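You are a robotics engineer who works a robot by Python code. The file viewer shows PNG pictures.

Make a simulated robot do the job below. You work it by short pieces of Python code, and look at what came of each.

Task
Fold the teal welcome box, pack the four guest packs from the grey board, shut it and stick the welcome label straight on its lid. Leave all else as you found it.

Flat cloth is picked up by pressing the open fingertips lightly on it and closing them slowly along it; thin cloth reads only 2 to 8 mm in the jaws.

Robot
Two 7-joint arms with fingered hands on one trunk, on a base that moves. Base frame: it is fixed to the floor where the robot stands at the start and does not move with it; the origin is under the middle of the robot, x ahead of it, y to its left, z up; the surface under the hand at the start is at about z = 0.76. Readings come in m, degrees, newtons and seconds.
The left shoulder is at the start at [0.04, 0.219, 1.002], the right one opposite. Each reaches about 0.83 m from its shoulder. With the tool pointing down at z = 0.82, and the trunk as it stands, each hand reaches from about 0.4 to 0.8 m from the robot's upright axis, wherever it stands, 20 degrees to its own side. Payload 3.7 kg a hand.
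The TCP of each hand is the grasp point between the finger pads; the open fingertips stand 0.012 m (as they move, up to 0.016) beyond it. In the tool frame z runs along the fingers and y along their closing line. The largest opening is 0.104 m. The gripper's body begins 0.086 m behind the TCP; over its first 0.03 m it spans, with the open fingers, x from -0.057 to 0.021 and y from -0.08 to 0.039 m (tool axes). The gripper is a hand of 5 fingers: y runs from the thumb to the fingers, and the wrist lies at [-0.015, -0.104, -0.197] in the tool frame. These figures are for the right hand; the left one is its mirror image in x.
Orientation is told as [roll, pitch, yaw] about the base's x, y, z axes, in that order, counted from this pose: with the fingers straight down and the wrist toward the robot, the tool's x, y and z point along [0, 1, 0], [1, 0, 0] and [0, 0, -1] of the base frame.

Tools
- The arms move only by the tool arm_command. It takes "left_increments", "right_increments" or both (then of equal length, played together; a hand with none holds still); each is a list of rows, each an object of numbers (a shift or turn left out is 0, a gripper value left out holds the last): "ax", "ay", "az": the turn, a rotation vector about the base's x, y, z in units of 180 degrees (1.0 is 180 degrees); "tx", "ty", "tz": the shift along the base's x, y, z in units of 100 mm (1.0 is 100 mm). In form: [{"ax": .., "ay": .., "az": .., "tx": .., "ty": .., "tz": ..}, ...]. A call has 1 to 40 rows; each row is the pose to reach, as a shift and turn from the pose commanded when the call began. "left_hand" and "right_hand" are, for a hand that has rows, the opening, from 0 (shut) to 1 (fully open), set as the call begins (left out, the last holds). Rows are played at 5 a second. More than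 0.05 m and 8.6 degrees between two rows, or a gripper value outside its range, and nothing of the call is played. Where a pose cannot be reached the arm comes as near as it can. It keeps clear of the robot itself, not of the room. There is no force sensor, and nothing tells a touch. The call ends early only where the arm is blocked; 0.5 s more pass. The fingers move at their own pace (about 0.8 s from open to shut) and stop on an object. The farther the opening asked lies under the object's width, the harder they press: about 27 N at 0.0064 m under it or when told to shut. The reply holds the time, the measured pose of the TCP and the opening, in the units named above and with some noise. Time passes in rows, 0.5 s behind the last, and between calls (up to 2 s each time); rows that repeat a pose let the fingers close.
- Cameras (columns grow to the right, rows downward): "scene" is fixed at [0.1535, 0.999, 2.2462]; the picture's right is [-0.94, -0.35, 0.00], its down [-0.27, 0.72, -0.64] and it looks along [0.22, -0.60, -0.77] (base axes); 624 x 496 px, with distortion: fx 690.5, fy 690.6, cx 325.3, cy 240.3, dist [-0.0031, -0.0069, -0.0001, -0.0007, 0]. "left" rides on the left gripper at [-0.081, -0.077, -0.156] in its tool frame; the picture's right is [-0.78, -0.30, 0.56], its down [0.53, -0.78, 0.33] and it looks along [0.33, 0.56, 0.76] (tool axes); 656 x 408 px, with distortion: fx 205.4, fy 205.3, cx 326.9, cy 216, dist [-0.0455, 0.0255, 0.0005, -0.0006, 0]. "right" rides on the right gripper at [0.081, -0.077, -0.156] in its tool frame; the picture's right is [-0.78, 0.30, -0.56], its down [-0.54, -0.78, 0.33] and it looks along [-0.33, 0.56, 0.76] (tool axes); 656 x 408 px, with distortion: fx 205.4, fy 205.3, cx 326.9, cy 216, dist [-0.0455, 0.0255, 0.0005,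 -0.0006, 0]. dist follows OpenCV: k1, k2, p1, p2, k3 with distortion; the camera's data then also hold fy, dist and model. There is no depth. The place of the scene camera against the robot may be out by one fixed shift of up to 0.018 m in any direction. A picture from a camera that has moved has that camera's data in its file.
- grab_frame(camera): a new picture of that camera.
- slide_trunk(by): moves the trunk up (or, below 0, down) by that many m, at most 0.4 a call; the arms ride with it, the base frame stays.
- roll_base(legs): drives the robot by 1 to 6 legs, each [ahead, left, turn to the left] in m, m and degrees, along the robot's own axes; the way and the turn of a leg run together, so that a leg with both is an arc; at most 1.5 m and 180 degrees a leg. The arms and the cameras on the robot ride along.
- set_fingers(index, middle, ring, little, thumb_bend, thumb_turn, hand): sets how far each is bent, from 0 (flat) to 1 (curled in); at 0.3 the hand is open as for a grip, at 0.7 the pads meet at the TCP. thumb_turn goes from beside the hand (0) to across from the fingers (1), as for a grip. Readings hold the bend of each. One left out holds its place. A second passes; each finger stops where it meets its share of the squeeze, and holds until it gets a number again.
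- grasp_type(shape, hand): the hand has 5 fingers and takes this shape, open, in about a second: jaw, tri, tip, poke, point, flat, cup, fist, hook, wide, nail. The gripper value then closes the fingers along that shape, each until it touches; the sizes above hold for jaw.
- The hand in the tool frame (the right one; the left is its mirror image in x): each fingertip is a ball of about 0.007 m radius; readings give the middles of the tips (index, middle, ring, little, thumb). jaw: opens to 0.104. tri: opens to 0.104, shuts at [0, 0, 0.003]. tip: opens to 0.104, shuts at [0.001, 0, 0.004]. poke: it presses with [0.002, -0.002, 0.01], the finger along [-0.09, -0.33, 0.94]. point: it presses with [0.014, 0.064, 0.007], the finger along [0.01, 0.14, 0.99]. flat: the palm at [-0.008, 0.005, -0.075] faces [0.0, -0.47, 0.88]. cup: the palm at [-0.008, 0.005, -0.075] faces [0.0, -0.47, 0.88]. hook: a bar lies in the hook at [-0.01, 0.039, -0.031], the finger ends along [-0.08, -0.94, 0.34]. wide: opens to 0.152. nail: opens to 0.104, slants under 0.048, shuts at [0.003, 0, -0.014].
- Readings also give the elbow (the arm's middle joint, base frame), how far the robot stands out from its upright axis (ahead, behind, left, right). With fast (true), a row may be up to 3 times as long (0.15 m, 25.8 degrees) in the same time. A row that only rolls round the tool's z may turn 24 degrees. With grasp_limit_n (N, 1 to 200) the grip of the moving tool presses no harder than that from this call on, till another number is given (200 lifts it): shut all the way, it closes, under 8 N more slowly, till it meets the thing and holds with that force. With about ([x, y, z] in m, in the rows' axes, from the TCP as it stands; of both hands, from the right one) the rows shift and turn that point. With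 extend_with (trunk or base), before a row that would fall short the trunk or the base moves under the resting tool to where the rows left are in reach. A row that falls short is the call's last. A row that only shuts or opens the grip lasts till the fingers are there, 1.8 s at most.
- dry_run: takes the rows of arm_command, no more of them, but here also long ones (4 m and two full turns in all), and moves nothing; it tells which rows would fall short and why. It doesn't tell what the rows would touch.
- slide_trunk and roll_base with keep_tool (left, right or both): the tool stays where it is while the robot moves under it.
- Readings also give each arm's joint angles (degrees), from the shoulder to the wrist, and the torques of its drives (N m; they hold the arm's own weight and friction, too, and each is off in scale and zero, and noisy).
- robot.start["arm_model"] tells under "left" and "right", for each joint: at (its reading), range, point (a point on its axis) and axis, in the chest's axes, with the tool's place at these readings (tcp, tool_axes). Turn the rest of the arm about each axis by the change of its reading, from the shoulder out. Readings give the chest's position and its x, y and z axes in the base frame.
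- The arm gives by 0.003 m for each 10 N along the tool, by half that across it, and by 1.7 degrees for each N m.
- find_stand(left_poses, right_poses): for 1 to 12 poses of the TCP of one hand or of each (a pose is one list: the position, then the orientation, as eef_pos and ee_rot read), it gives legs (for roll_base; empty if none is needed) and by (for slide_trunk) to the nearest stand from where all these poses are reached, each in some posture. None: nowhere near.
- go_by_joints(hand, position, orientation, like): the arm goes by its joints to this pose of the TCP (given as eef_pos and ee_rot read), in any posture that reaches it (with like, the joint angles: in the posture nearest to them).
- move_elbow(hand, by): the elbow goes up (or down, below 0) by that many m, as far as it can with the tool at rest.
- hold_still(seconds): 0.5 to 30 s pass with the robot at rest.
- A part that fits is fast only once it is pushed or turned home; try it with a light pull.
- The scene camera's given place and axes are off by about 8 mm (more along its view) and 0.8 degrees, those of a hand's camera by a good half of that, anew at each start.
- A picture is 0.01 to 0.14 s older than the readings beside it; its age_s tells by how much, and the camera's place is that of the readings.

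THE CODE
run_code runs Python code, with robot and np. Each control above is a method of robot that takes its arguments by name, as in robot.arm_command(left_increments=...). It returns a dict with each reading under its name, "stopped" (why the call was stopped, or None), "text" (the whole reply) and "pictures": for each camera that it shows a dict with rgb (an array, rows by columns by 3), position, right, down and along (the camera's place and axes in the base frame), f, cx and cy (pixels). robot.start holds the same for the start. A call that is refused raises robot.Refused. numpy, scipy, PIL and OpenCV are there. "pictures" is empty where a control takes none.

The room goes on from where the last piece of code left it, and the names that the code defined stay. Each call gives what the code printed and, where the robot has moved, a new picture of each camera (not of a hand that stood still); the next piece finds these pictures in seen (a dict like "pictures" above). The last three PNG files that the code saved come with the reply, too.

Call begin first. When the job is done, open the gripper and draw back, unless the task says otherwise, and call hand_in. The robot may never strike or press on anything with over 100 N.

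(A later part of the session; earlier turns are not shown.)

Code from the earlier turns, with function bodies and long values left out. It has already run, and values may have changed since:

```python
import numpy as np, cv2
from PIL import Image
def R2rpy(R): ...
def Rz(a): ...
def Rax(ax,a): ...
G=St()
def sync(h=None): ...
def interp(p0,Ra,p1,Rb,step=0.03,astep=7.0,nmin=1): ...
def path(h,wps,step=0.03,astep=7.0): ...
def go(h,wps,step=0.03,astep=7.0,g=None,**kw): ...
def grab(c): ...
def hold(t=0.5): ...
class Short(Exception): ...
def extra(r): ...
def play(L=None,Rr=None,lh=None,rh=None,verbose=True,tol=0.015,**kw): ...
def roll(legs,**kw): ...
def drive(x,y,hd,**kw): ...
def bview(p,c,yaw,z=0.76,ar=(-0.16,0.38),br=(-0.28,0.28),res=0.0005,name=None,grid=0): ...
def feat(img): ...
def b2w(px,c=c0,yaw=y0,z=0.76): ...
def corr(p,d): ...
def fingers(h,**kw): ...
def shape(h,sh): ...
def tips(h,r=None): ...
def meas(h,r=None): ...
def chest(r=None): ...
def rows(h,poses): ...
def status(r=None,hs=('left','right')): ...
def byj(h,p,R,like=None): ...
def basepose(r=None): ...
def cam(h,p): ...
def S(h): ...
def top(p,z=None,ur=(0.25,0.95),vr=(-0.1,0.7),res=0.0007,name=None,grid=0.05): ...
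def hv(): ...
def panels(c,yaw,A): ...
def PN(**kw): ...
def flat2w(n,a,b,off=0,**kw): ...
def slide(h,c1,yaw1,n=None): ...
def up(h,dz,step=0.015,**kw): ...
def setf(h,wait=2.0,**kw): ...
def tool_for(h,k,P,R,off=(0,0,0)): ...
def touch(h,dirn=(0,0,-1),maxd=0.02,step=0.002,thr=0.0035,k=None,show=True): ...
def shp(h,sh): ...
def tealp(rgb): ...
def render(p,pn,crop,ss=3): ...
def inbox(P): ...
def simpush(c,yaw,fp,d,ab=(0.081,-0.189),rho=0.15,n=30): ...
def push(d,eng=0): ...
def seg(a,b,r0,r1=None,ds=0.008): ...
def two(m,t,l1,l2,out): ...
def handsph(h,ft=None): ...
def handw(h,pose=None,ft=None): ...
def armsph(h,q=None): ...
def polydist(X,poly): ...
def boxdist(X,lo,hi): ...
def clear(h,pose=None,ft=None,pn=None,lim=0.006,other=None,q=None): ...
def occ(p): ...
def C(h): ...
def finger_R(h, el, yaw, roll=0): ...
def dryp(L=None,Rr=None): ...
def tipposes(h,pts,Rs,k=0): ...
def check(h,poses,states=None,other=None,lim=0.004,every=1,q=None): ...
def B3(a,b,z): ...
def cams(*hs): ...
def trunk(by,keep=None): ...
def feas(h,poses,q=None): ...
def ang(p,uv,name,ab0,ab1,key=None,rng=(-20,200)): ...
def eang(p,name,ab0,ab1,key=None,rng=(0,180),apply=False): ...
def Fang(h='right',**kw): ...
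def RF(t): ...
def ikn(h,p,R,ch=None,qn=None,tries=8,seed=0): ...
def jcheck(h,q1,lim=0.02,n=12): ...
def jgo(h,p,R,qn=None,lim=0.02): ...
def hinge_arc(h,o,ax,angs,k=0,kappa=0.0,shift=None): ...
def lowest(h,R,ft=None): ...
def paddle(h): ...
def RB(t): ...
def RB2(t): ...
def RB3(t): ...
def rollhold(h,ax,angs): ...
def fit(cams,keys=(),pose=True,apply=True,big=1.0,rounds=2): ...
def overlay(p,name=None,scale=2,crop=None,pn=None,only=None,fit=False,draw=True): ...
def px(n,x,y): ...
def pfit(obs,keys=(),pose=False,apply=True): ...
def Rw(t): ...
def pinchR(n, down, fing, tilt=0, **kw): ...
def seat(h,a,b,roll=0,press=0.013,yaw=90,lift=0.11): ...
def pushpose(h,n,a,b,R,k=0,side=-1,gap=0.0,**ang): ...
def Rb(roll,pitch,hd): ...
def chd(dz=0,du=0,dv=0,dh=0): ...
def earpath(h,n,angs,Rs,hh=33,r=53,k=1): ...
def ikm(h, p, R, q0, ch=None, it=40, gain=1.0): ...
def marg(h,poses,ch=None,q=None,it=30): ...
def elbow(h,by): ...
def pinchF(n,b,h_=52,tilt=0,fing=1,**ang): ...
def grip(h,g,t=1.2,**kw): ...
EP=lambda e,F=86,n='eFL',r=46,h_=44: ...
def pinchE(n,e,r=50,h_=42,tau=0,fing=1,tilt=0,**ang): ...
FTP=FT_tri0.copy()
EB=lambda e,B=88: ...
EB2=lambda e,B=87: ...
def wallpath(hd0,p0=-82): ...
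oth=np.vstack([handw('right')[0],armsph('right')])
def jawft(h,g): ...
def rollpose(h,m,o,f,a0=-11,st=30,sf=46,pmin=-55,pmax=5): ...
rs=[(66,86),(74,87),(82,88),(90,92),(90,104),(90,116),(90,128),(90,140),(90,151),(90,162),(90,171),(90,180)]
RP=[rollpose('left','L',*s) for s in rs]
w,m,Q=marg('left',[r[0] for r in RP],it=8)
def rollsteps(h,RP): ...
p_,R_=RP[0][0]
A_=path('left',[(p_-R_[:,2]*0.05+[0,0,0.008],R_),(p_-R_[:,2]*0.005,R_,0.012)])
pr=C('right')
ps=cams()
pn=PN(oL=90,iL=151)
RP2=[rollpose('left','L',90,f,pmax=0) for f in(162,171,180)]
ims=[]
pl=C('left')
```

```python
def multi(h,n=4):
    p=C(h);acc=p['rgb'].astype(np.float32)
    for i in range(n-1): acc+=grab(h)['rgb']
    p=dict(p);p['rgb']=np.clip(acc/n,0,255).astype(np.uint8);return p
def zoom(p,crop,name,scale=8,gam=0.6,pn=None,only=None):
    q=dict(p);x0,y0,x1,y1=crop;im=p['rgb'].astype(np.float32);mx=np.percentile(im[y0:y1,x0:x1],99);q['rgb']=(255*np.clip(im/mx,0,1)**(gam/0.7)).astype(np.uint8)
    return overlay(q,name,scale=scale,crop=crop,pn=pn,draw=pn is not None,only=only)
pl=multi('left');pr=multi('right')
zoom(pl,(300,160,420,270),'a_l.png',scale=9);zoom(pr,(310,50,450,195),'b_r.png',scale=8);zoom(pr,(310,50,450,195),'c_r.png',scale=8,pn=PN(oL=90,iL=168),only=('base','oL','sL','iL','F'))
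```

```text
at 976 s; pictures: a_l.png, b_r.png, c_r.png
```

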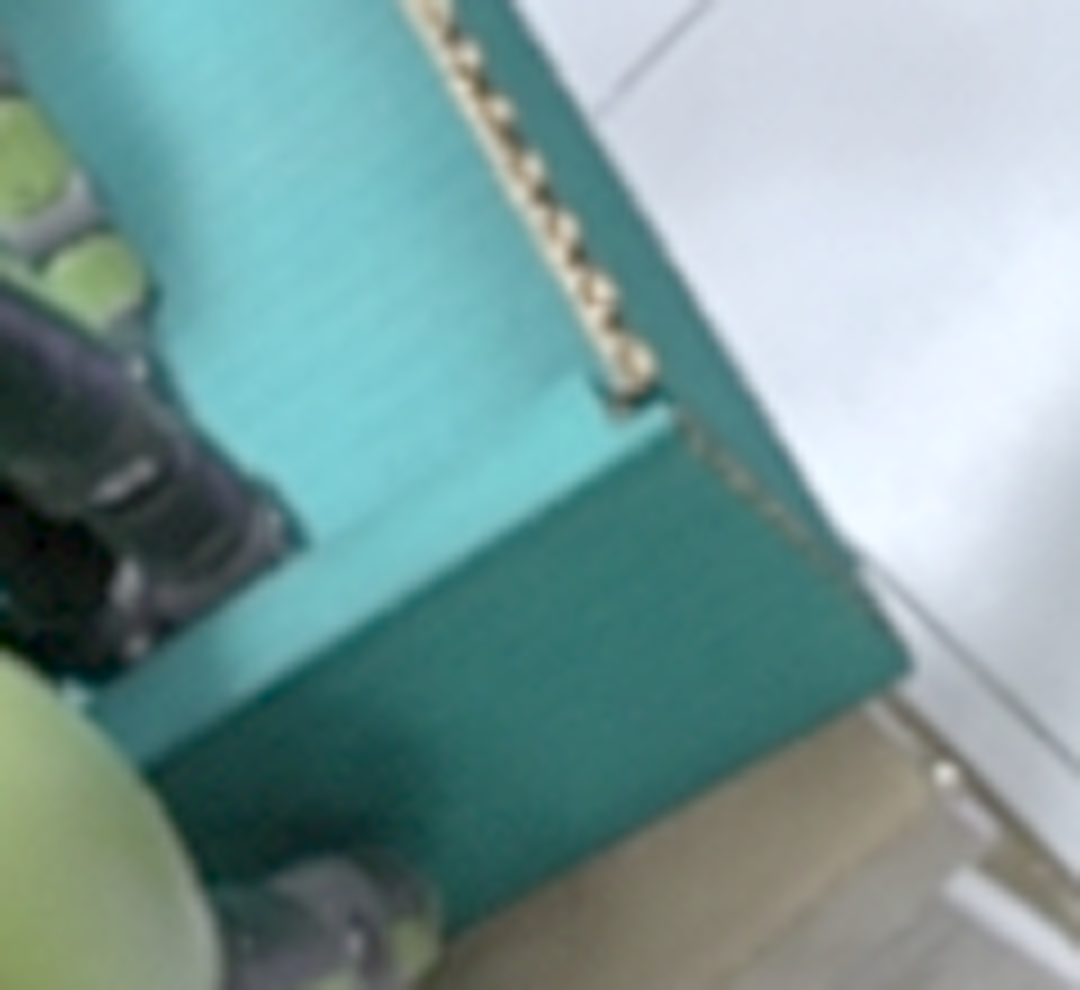

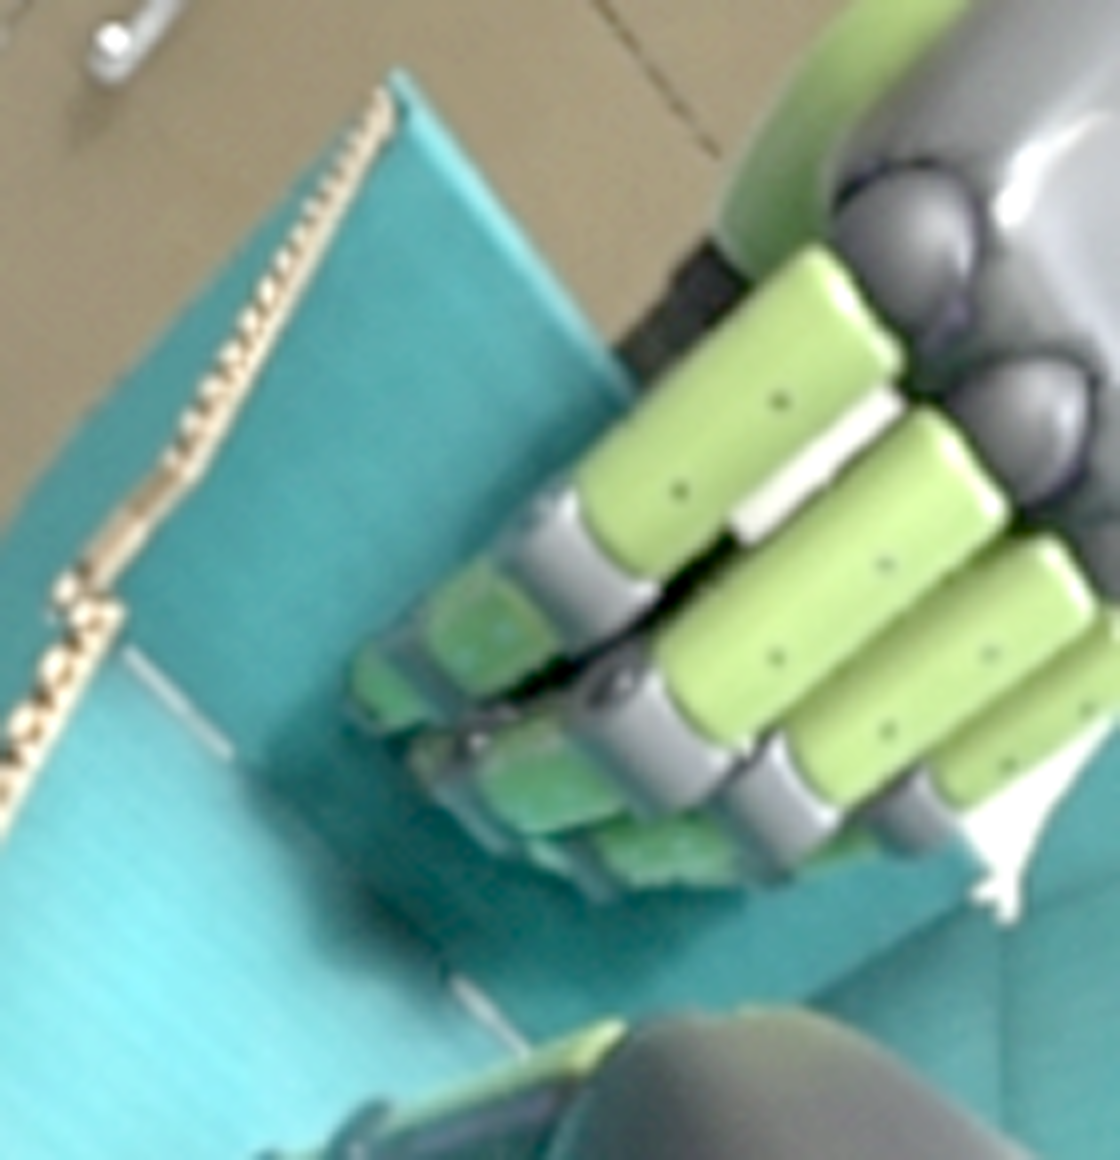

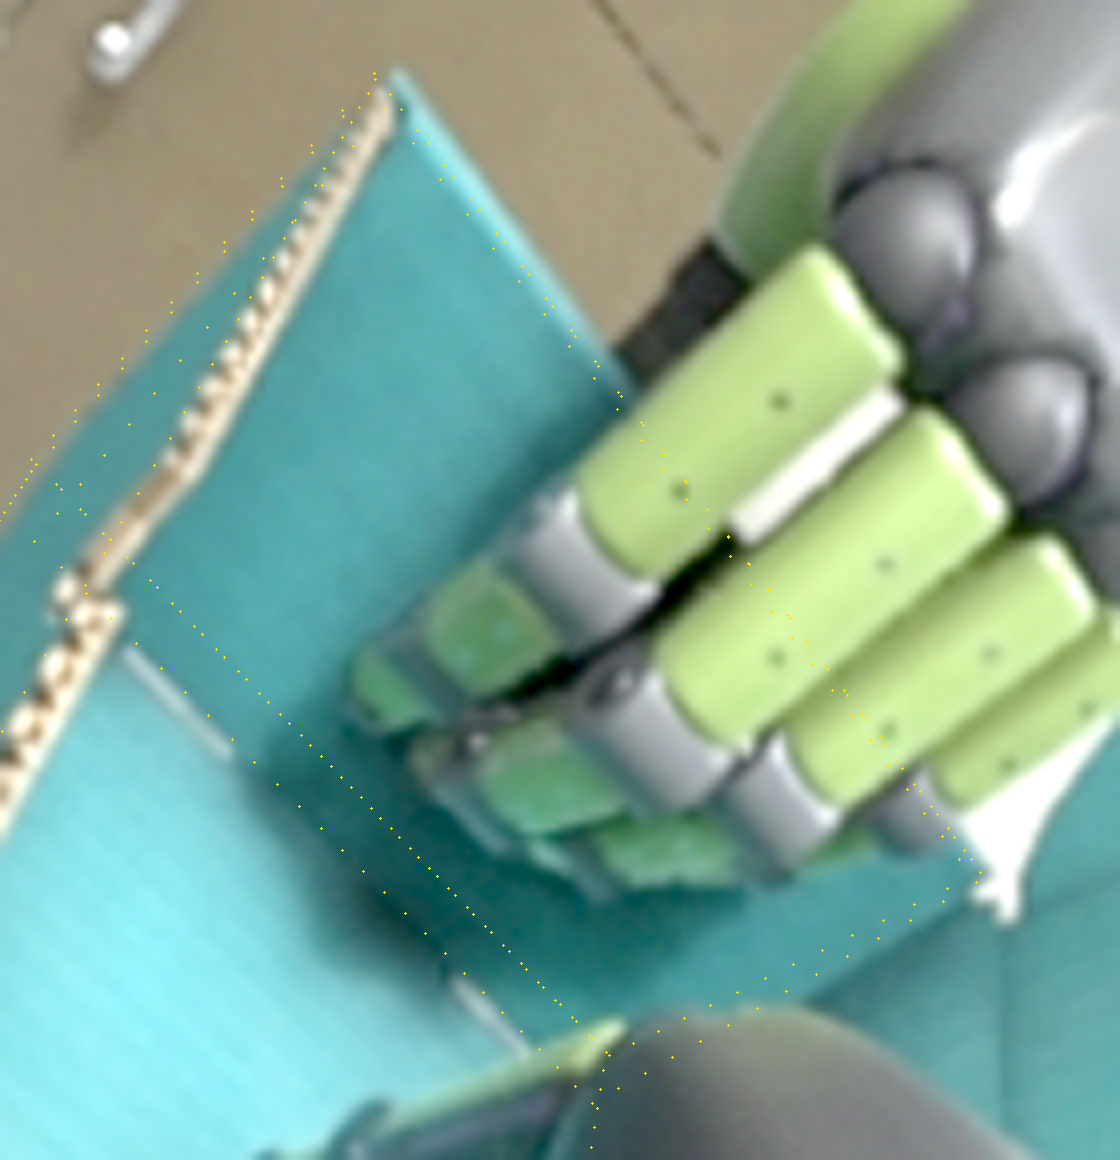

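```python
sync('left');p0,R0_=G.cmd['left'];piv=tips('left')[4];axb=Rz(G.yaw)[:,0]
def rock(a): 
    Q=Rax(axb,-a);return (piv+Q@(p0-piv),Q@R0_)
print(R2rpy(rock(8)[1]))
for a in(4,8,12):
    go('left',[rock(a)],astep=2,verbose=False);hold(0.5);print(a,G.last['left_opening'],inbox(tips('left'))[[0,1,2,4]].tolist());status()
pr=multi('right');zoom(pr,(310,50,450,195),'b_r.png',scale=8)
```

```text
[   0.22552521   -8.39995959 -103.00196304]
4 0.0175 [[-18.4, 94.5, 30.6], [-2.6, 94.1, 30.3], [14.6, 94.8, 34.7], [-13.3, 120.8, 29.8]]
left [0.4441 0.5132 0.7951] rpy [   0.    -4.  -102.9] err [ 0.5  1.8 -1.7] [0.4 0.1 0.1] op 0.0175 j [ 67  17 -46  82  84 -87 -34]
right [0.4252 0.3488 0.7713] rpy [-5.9 -1.6 76.8] err [ 0.2  3.1 13.1] [ 1.4 -1.2  0.1] op 0.1052 j [ 71  42 -57  83 102 -81 -57]
8 0.0162 [[-18.4, 99.4, 29.6], [-2.2, 98.1, 30.8], [13.5, 97.9, 33.9], [-13.0, 122.2, 29.2]]
left [0.4448 0.5152 0.794 ] rpy [  -0.2   -7.8 -102.8] err [ 1.2  3.6 -3.7] [0.7 0.3 0.1] op 0.0162 j [ 64  18 -44  83  86 -85 -36]
right [0.4253 0.3489 0.7713] rpy [-5.9 -1.6 76.8] err [ 0.3  3.2 13.1] [ 1.4 -1.2  0.1] op 0.1052 j [ 71  42 -57  83 102 -81 -57]
12 0.011 [[-18.1, 102.8, 30.6], [-2.0, 103.0, 30.5], [15.9, 101.4, 35.0], [-12.3, 121.0, 28.8]]
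left [0.4453 0.5167 0.7942] rpy [  -0.3  -11.5 -102.9] err [ 1.6  4.9 -4.3] [ 1.   0.3 -0. ] op 0.011 j [ 62  19 -42  84  87 -83 -38]
right [0.4254 0.3489 0.7713] rpy [-5.9 -1.6 76.8] err [ 0.4  3.2 13.1] [ 1.4 -1.2  0.1] op 0.1052 j [ 71  42 -57  83 102 -81 -57]
at 981 s; pictures: scene, left, b_r.png
```

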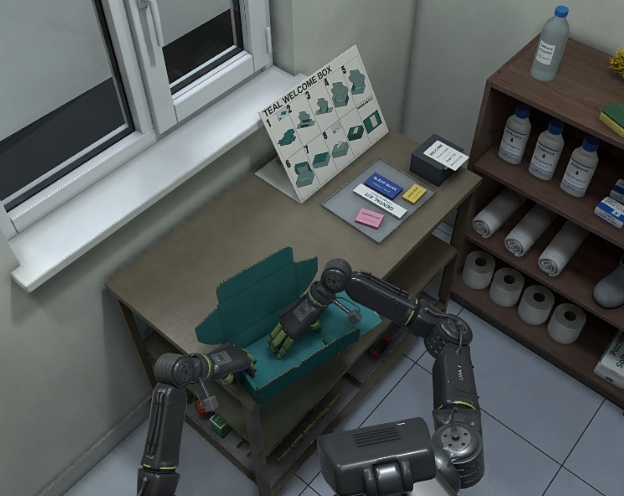

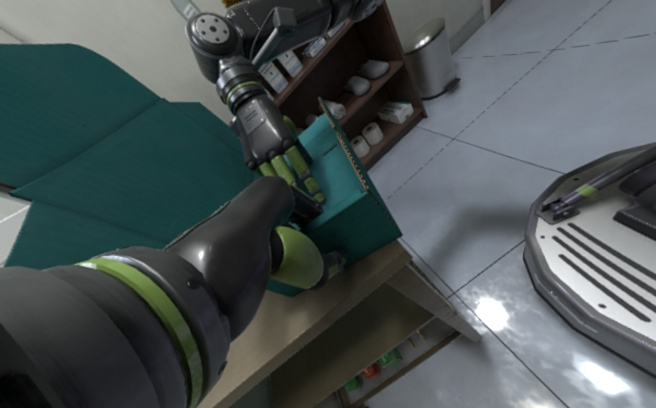

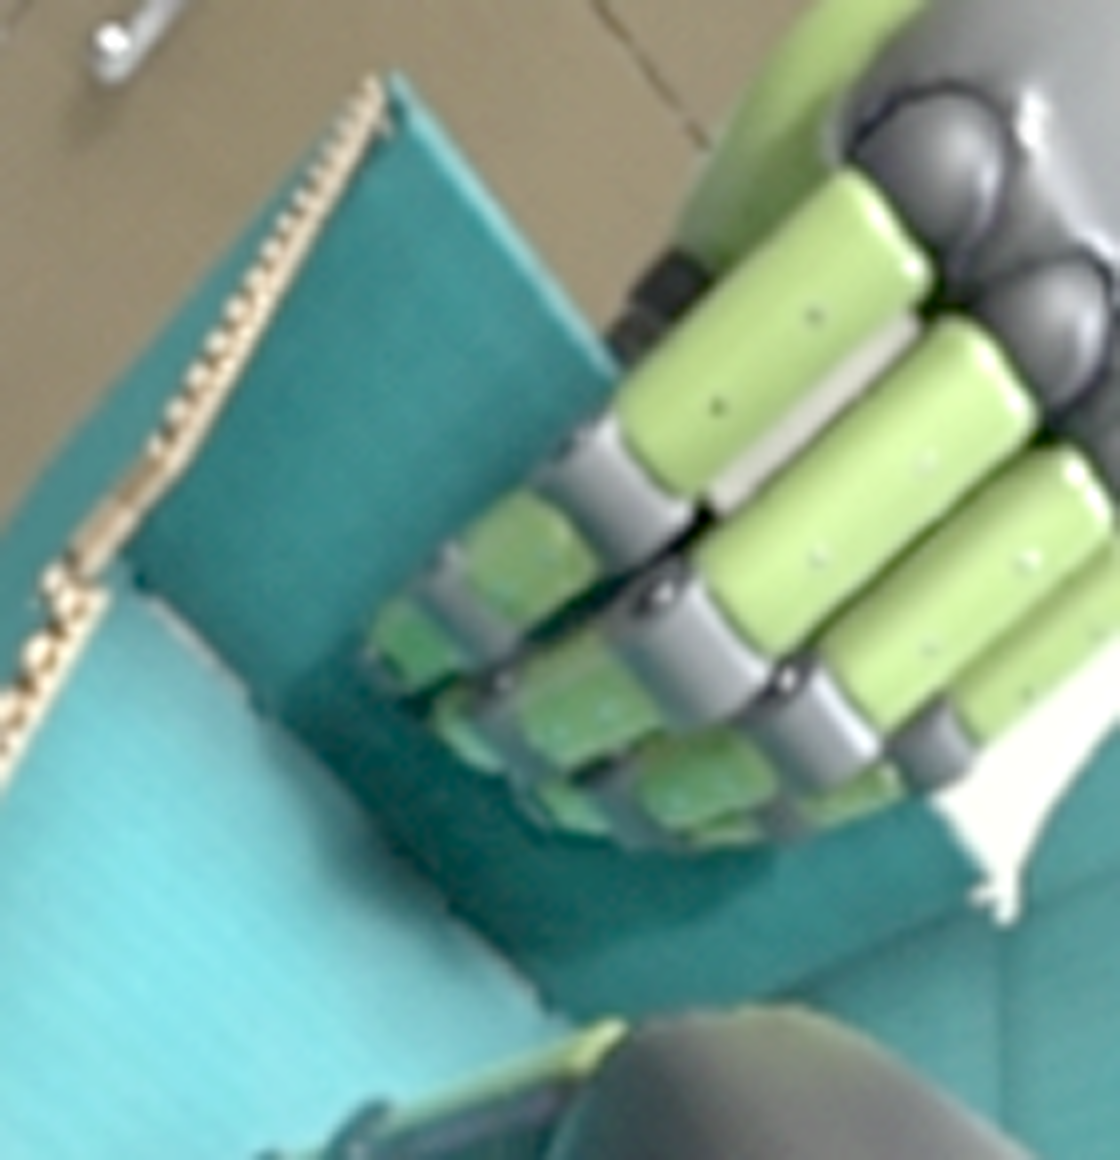

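```python
for a in(8,4):
    x=rock(a);go('left',[(x[0]+Rz(G.yaw)@[0,0.003,0],x[1])],astep=2,verbose=False);hold(0.5);print(a,G.last['left_opening'],inbox(tips('left'))[[0,1,2,4]].tolist())
hold(2)
grip('left',0.16);pr1=C('right');grip('left',0.35);hold(1)
up('left',0.085)
pr=multi('right');zoom(pr1,(310,50,450,195),'a_r.png',scale=8);zoom(pr,(310,50,450,195),'b_r.png',scale=8)
pl=multi('left');overlay(pl,'c_left.png',pn=PN(oL=90,iL=180),scale=3,crop=(200,60,560,400))
```

```text
8 0.0107 [[-18.3, 103.1, 29.9], [-2.2, 103.7, 29.9], [15.7, 101.8, 34.3], [-12.6, 121.6, 29.4]]
4 0.01 [[-20.0, 103.8, 29.2], [-1.6, 103.6, 29.5], [16.3, 101.5, 33.8], [-12.6, 121.6, 30.3]]
left [0.447  0.5162 0.8784] rpy [  -0.3   -4.1 -102.5] err [ 2.7  1.9 -3.4] [0.4 0.4 0.5] op 0.0358 j [ 77  15 -44  78  89 -93 -30]
at 993 s; pictures: scene, left, a_r.png, b_r.png, c_left.png
```

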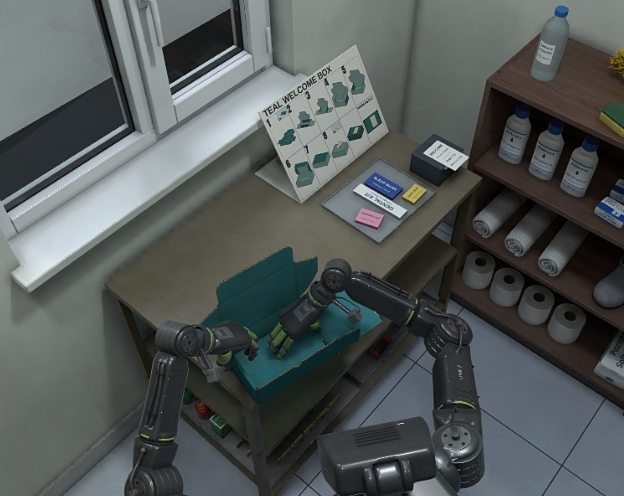

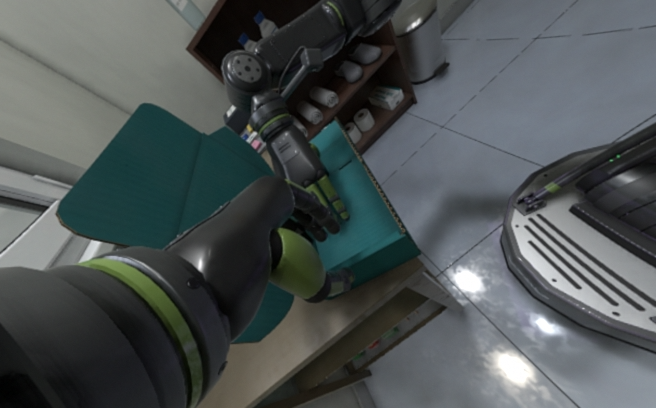

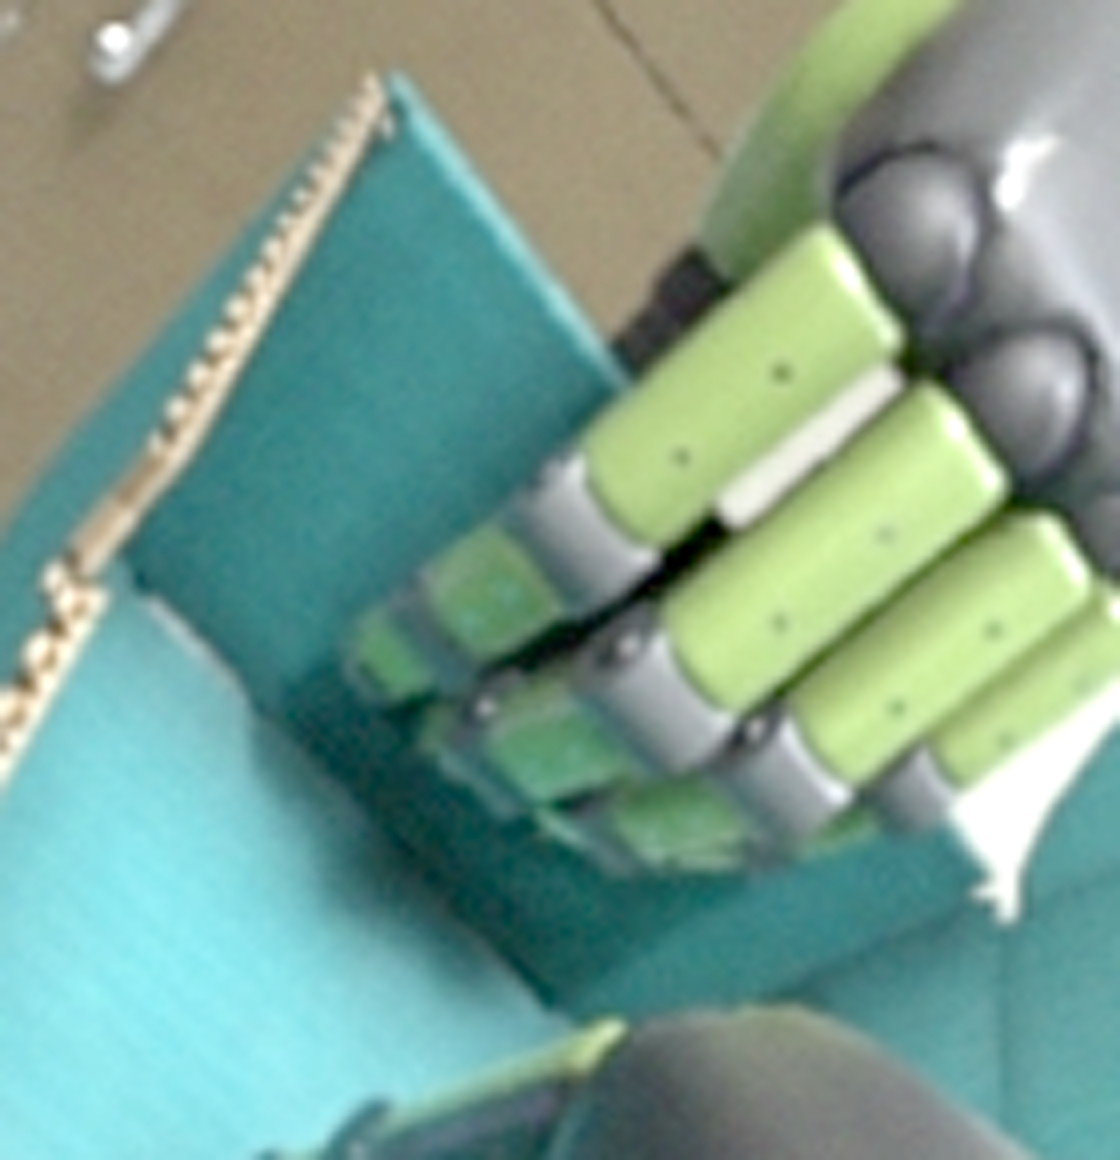

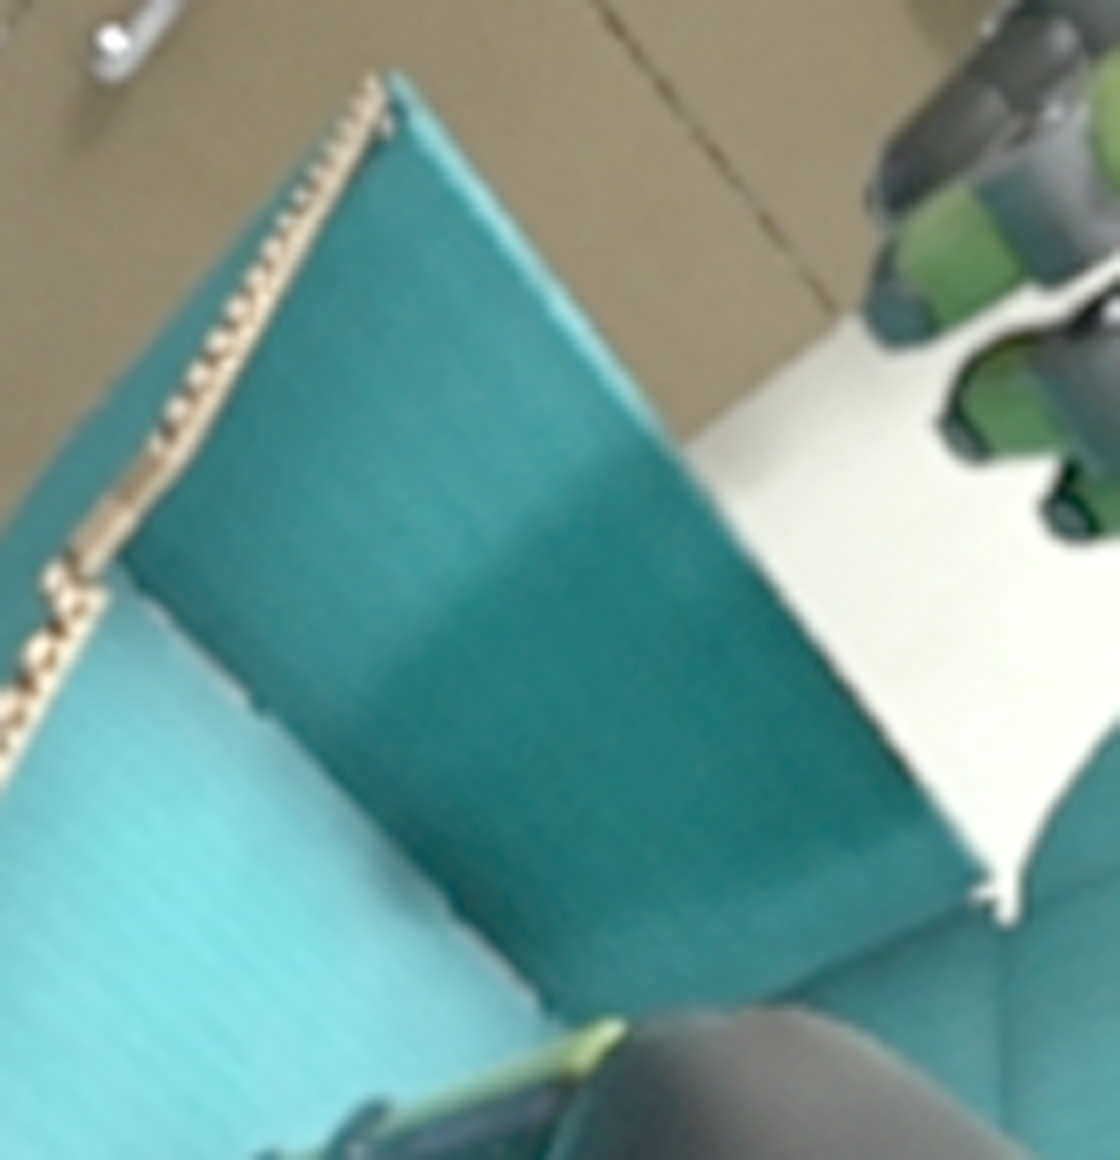

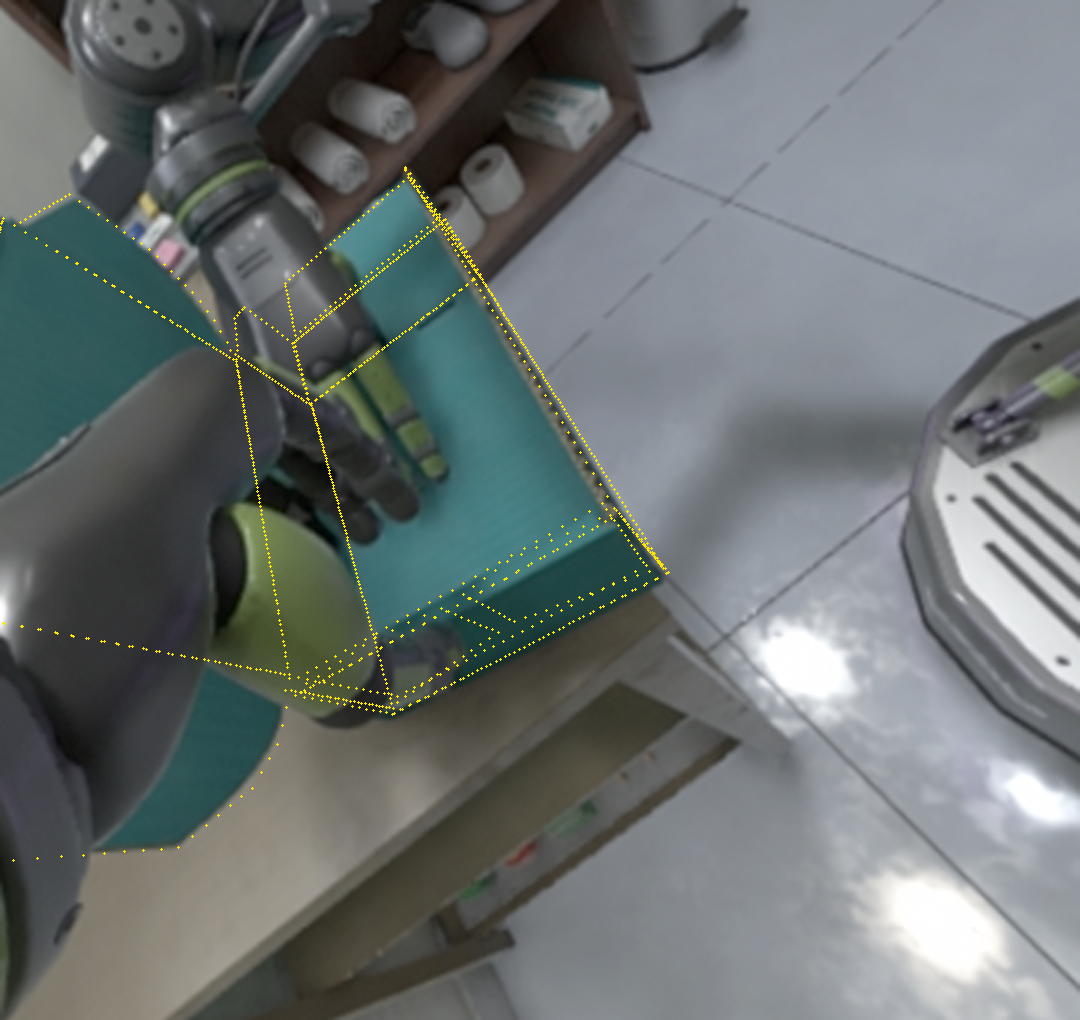

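```python
G.A.update(oL=89,iL=181,eFL=90,eBL=90,F=88)
up('left',0.06,verbose=False)
up('right',0.018,step=0.006,verbose=False)
go('right',[(B3(-5,-55,60),None,0.015),(B3(-15,-70,150),None),(B3(-90,-200,170),Rb(0,-10,50))])
go('left',[(B3(-40,150,170),Rb(0,-5,-75))])
ps=cams();fit(ps,(),pose=True)
st=B3(-513,-123,0);print(st,G.yaw+1.5)
trunk(0.09,keep='both')
drive(st[0],st[1],G.yaw+1.5,keep_tool='both');status();print(basepose())
ps=cams();overlay(ps[0],'a_scene.png',fit=True)
```

```text
right [0.2986 0.2311 0.9323] rpy [  0.1 -10.3  37.3] err [-1.7  3.8 -0.7] [ 0.3 -0.2  0.1] op 0.1039 j [ 78  77 -45 104 113 -78 -20]
left [0.4303 0.5608 0.9293] rpy [ -0.3  -4.6 -87.3] err [ 3.7  3.3 -3.7] [0.4 0.3 0.5] op 0.0358 j [ 79  23 -40  92  87 -94  -9]
fit [0.4322 0.4009] -12.7 {}
[-0.09528061  0.39398619  0.763     ] -11.234128990830808
None [] [0.1766, 0.6133, 1.046] [-0.282, 0.189]
left [0.4298 0.561  0.9283] rpy [ -0.3  -4.5 -87.4] err [0. 0. 0.] [0. 0. 0.] op 0.0358 j [ 67  27 -43  99  82 -87 -12]
right [0.2993 0.2293 0.9312] rpy [  0.2 -10.2  36.9] err [0. 0. 0.] [0. 0. 0.] op 0.1039 j [ 63  84 -49 110 113 -62 -28]
None [] [0.0425, 0.408, -30.7]
left [0.4293 0.5618 0.9293] rpy [ -0.6  -4.6 -87.4] err [0. 0. 0.] [0. 0. 0.] op 0.0358 j [ 61  49 -28  88  99 -98 -42]
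right [0.2993 0.231  0.933 ] rpy [  0.1 -10.   36.9] err [0. 0. 0.] [0. 0. 0.] op 0.1039 j [ 76  52 -58 128  75 -69  26]
[ -0.09752237   0.39844653 -11.        ]
at 1009 s; pictures: scene, right, left, a_scene.png
```

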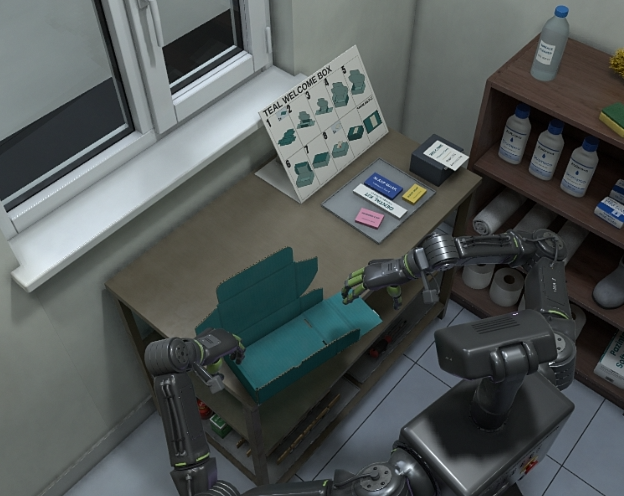

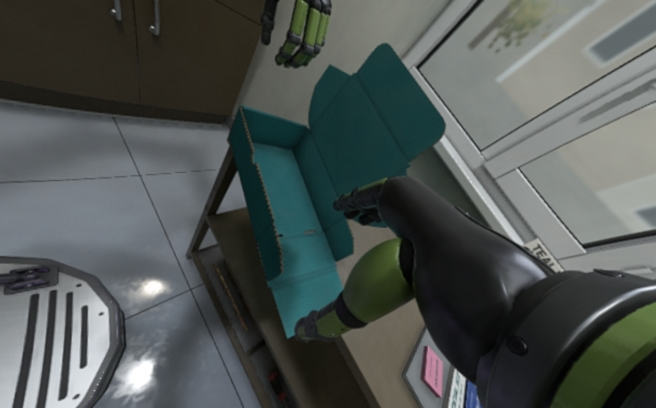

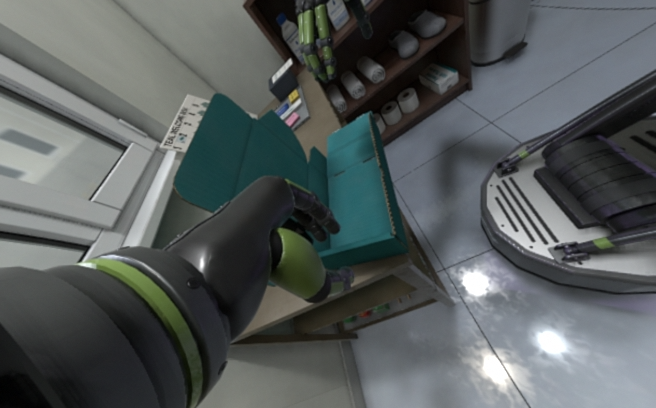

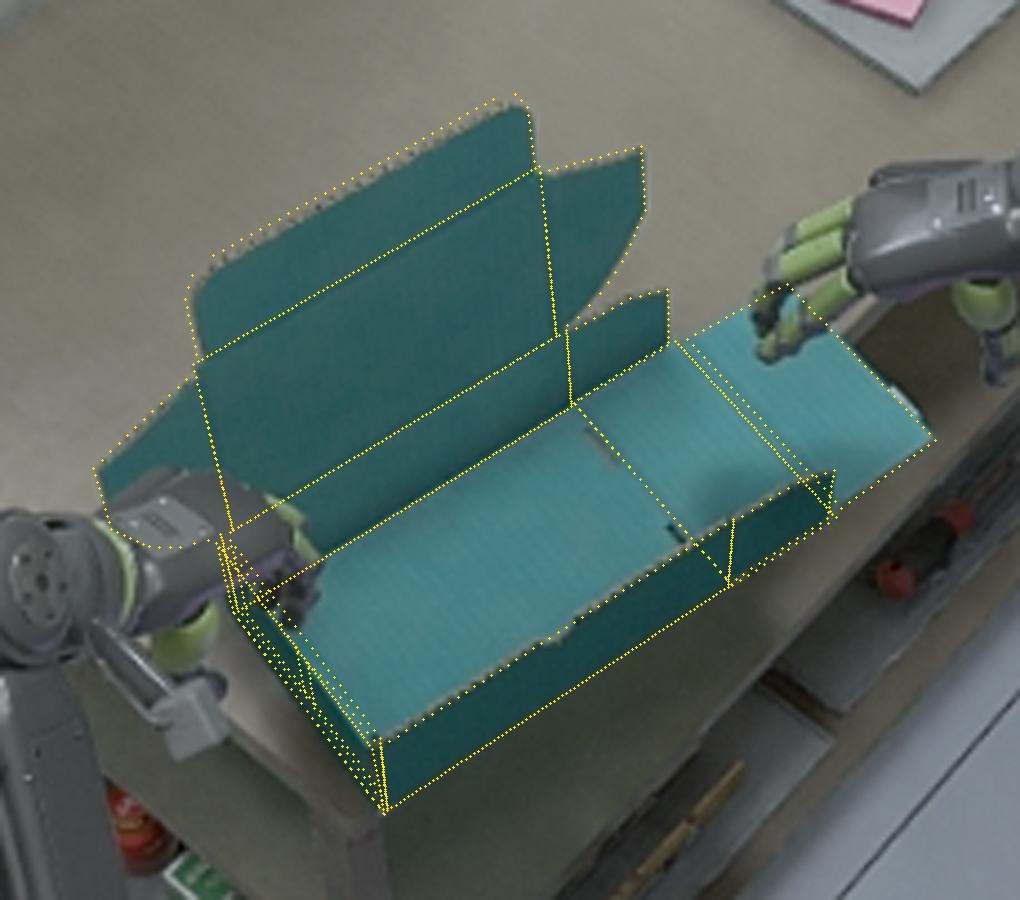

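```python
fit(ps,(),pose=True);G.A['lid']=-0.5;G.A['wR']=1
print(eang(ps[2],'F',(-147.5,-112),(-147.5,112),rng=(80,100)),eang(ps[1],'F',(-147.5,-112),(-147.5,112),rng=(80,100)))
grip('left',0.7,t=1.5);setf('left',little=1)
shp('right','tri');grip('right',0.35,t=1.5)
elbow('left',0.06)
Rh=Rax(Rz(G.yaw)[:,1],-6)@Rb(0,0,-90);Ph=B3(2,36,0)+[0,0,lowest('left',Rh)+0.0075]
print(clear('left',(Ph,Rh),lim=0.01))
seat('left',2,36,roll=-6,press=0.016,lift=0.12)
print(inbox(tips('left')))
```

```text
fit [0.4318 0.402 ] -12.6 {}
(87.5, 0.35) (88.0, 0.4)
None [] [0.4785, 0.7139, 1.0126]
left [0.4284 0.5614 0.9302] rpy [ -0.6  -4.7 -87.3] err [-0.8 -0.4  0.9] [-0.1 -0.   0.1] op 0.0728 j [ 78  60 -57  89 114 -83 -46]
{'base:middletip': 1, 'base:middle': 9, 'base:indextip': 0, 'base:ringtip': 7, 'base:thumbtip': 0, 'base:thumb': 7, 'base:index': 8, 'eFL:thumb': 9, 'iL:thumb': 6, 'table:middletip': 5, 'table:indextip': 3, 'table:ringtip': 10, 'table:thumbtip': 3, 'table:thumb': 10}
left [0.4391 0.435  0.7791] rpy [   5.8    0.  -102.5] err [-2.6 -1.7  1.4] [0.  0.2 0.1] op 0.0728 j [ 67  41 -66  85  99 -70 -57]
left [0.4386 0.4348 0.7735] rpy [   6.4   -0.9 -102.5] err [-3.  -1.9 14.8] [-1.  -0.2  0.1] op 0.0728 j [ 66  41 -66  84  99 -69 -59]
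[[ -5.6  -8.2   7.2]
 [ 11.1 -10.8   8.6]
 [ 26.2 -10.3  14.1]
 [ 27.8  44.6  80.9]
 [  0.1  79.3   6.3]]
at 1030 s; pictures: scene, right, left
```

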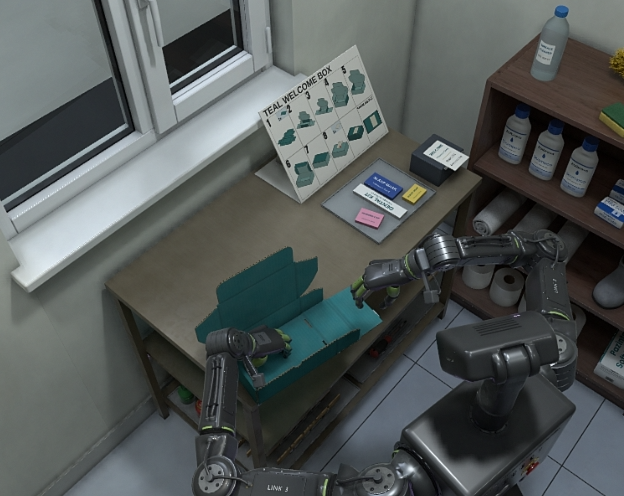

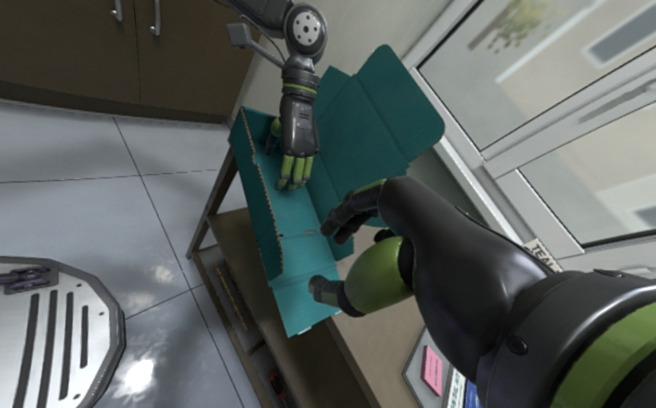

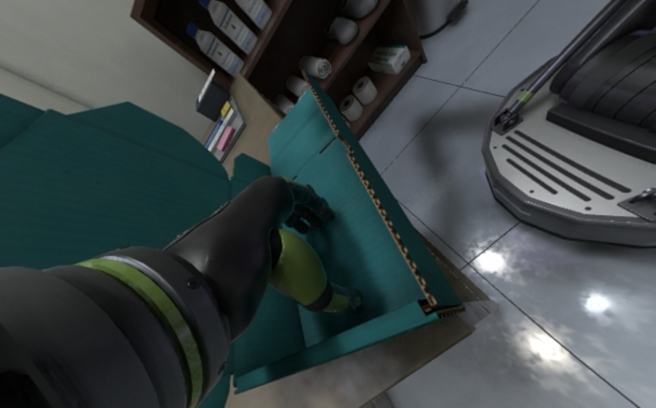

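```python
G.A['F']=88
oth=np.vstack([handw('left')[0],armsph('left')]);FTR=FTP*[-1,1,1]
EP=lambda e,F=87.5:pinchE('eFR',e,r=48,h_=44,F=F)
elbow('right',0.12)
E0=EP(0,88);pre=(E0[0]+[0,0,0.055],E0[1])
A_=path('right',[pre]);B_=interp(pre[0],pre[1],E0[0],E0[1],0.012);es=np.linspace(0,137,35)[1:];P=[EP(e) for e in es]
w,m,Q=marg('right',A_+B_+P,it=3);print(w,m,feas('right',A_+B_+P))
for i,p_ in enumerate(A_+B_):
    c=clear('right',p_,other=oth,q=Q[i],lim=0.006)
    if c:print(i,len(A_),c)
for i in range(3,len(P),5):
    print(round(es[i]),{k:v for k,v in clear('right',P[i],ft=FTR,pn=PN(eFR=es[i]),other=oth,q=Q[len(A_+B_)+i]).items() if not k.startswith('eFR')})
play(Rr=A_)
pr=C('right');overlay(pr,'b_right.png',scale=3,crop=(100,60,460,400))
```

```text
None [] [-0.0113, -0.1065, 1.121]
right [0.2964 0.2309 0.9332] rpy [  0.1 -10.1  36.9] err [-2.9 -0.1  0.2] [ 0.1 -0.1  0. ] op 0.0356 j [ 115   55 -105  128   82  -44   32]
0.0 14 0.00023294180892195665
16 {}
36 {}
56 {}
77 {}
97 {}
117 {}
137 {'F:middle': 3, 'F:index': -7}
right [0.3218 0.2608 0.8609] rpy [  0.   -2.4 -12.6] err [-1.3 -1.6 -0.1] [-0.1 -0.4  0. ] op 0.0356 j [ 108   28 -107  124   59  -80  103]
at 1034 s; pictures: scene, right, b_right.png
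```

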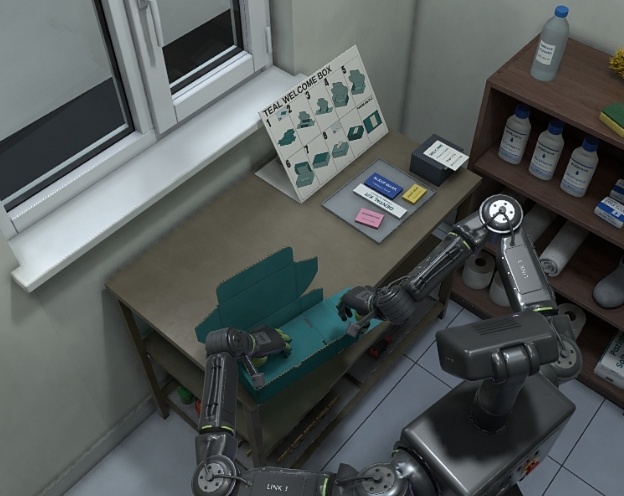

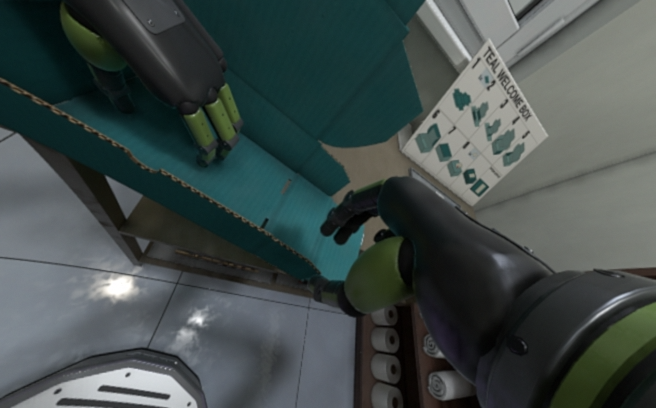

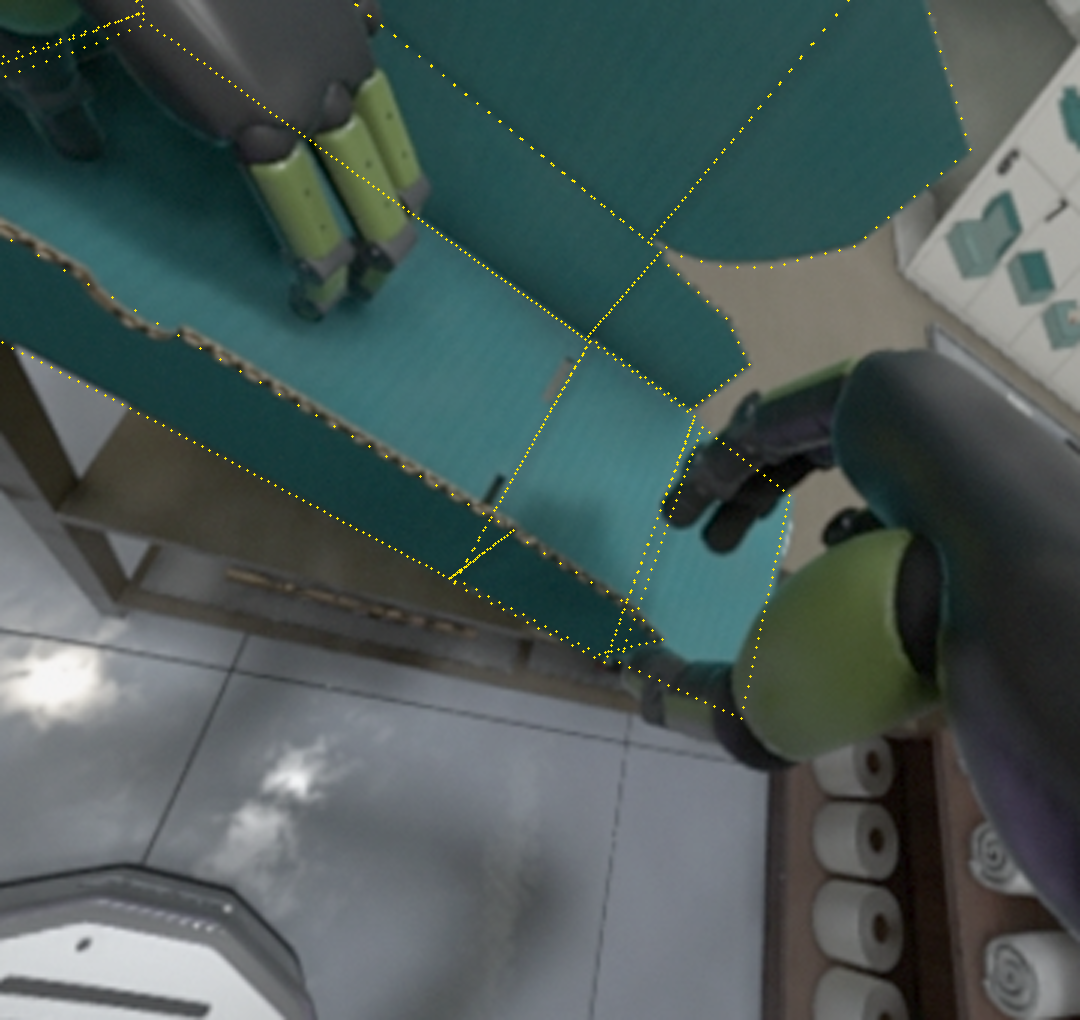

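```python
EP=lambda e,F=87.5:pinchE('eFR',e,r=50,h_=44,F=F)
E0=EP(0,88);go('right',[(E0[0],E0[1],0.012)]);print(grip('right',0.0))
play(Rr=[EP(e) for e in np.linspace(0,70,19)[1:]])
pr=C('right');print(Fang('left',rng=(70,110)),eang(pr,'eFR',(-145,-114),(-142,-150),rng=(30,150)))
play(Rr=[EP(e) for e in np.linspace(70,135,17)[1:]])
pr1=C('right');e1=eang(pr1,'eFR',(-145,-114),(-142,-150),rng=(60,150));print(Fang('left',rng=(70,110)),e1);hold(7)
play(Rr=[EP(e,88) for e in np.linspace(135,98,13)[1:]])
grip('right',0.3);hold(1)
up('right',0.06)
pr=C('right');print(Fang('left',rng=(70,110)),eang(pr,'eFR',(-145,-114),(-142,-150),rng=(60,150),apply=True))
overlay(pr1,'a_held.png',pn=PN(eFR=e1[0]),scale=3,crop=(100,60,460,400));overlay(pr,'b_right.png',scale=3,crop=(100,60,460,400))
```

```text
right [0.3203 0.2589 0.8066] rpy [  0.   -2.4 -12.5] err [-2.4 -1.5  0.6] [-0.1 -0.4  0.1] op 0.0356 j [ 102   27 -112  124   50  -79  107]
0.0002
right [0.3771 0.2803 0.8074] rpy [-2.9 -1.3 57.5] err [ 1.8 -2.  -0.6] [ 0.1 -0.7  0.1] op 0.0002 j [ 105   31 -117  100  101  -30   -6]
(90.5, 0.35) (63.0, 0.4)
right [0.3759 0.3357 0.8066] rpy [ -2.    1.8 122.5] err [ 0.5 -0.4 -0.9] [ 0.1 -0.2  0.2] op 0.0002 j [ 90  10 -96  63 128 -79 -87]
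(90.0, 0.37) (131.5, 0.27)
right [0.3854 0.3027 0.808 ] rpy [-2.   0.  85.4] err [ 2.  -2.4  0.3] [ 0.3 -0.   0. ] op 0.0002 j [  92   25 -101   82  120  -52  -52]
right [0.3828 0.3043 0.8665] rpy [-1.9  0.  85.5] err [-0.6 -0.9 -1.2] [0.3 0.1 0.1] op 0.0342 j [ 97  25 -98  83 122 -57 -49]
(90.0, 0.36) (89.5, 0.39)
at 1061 s; pictures: scene, right, a_held.png, b_right.png
```

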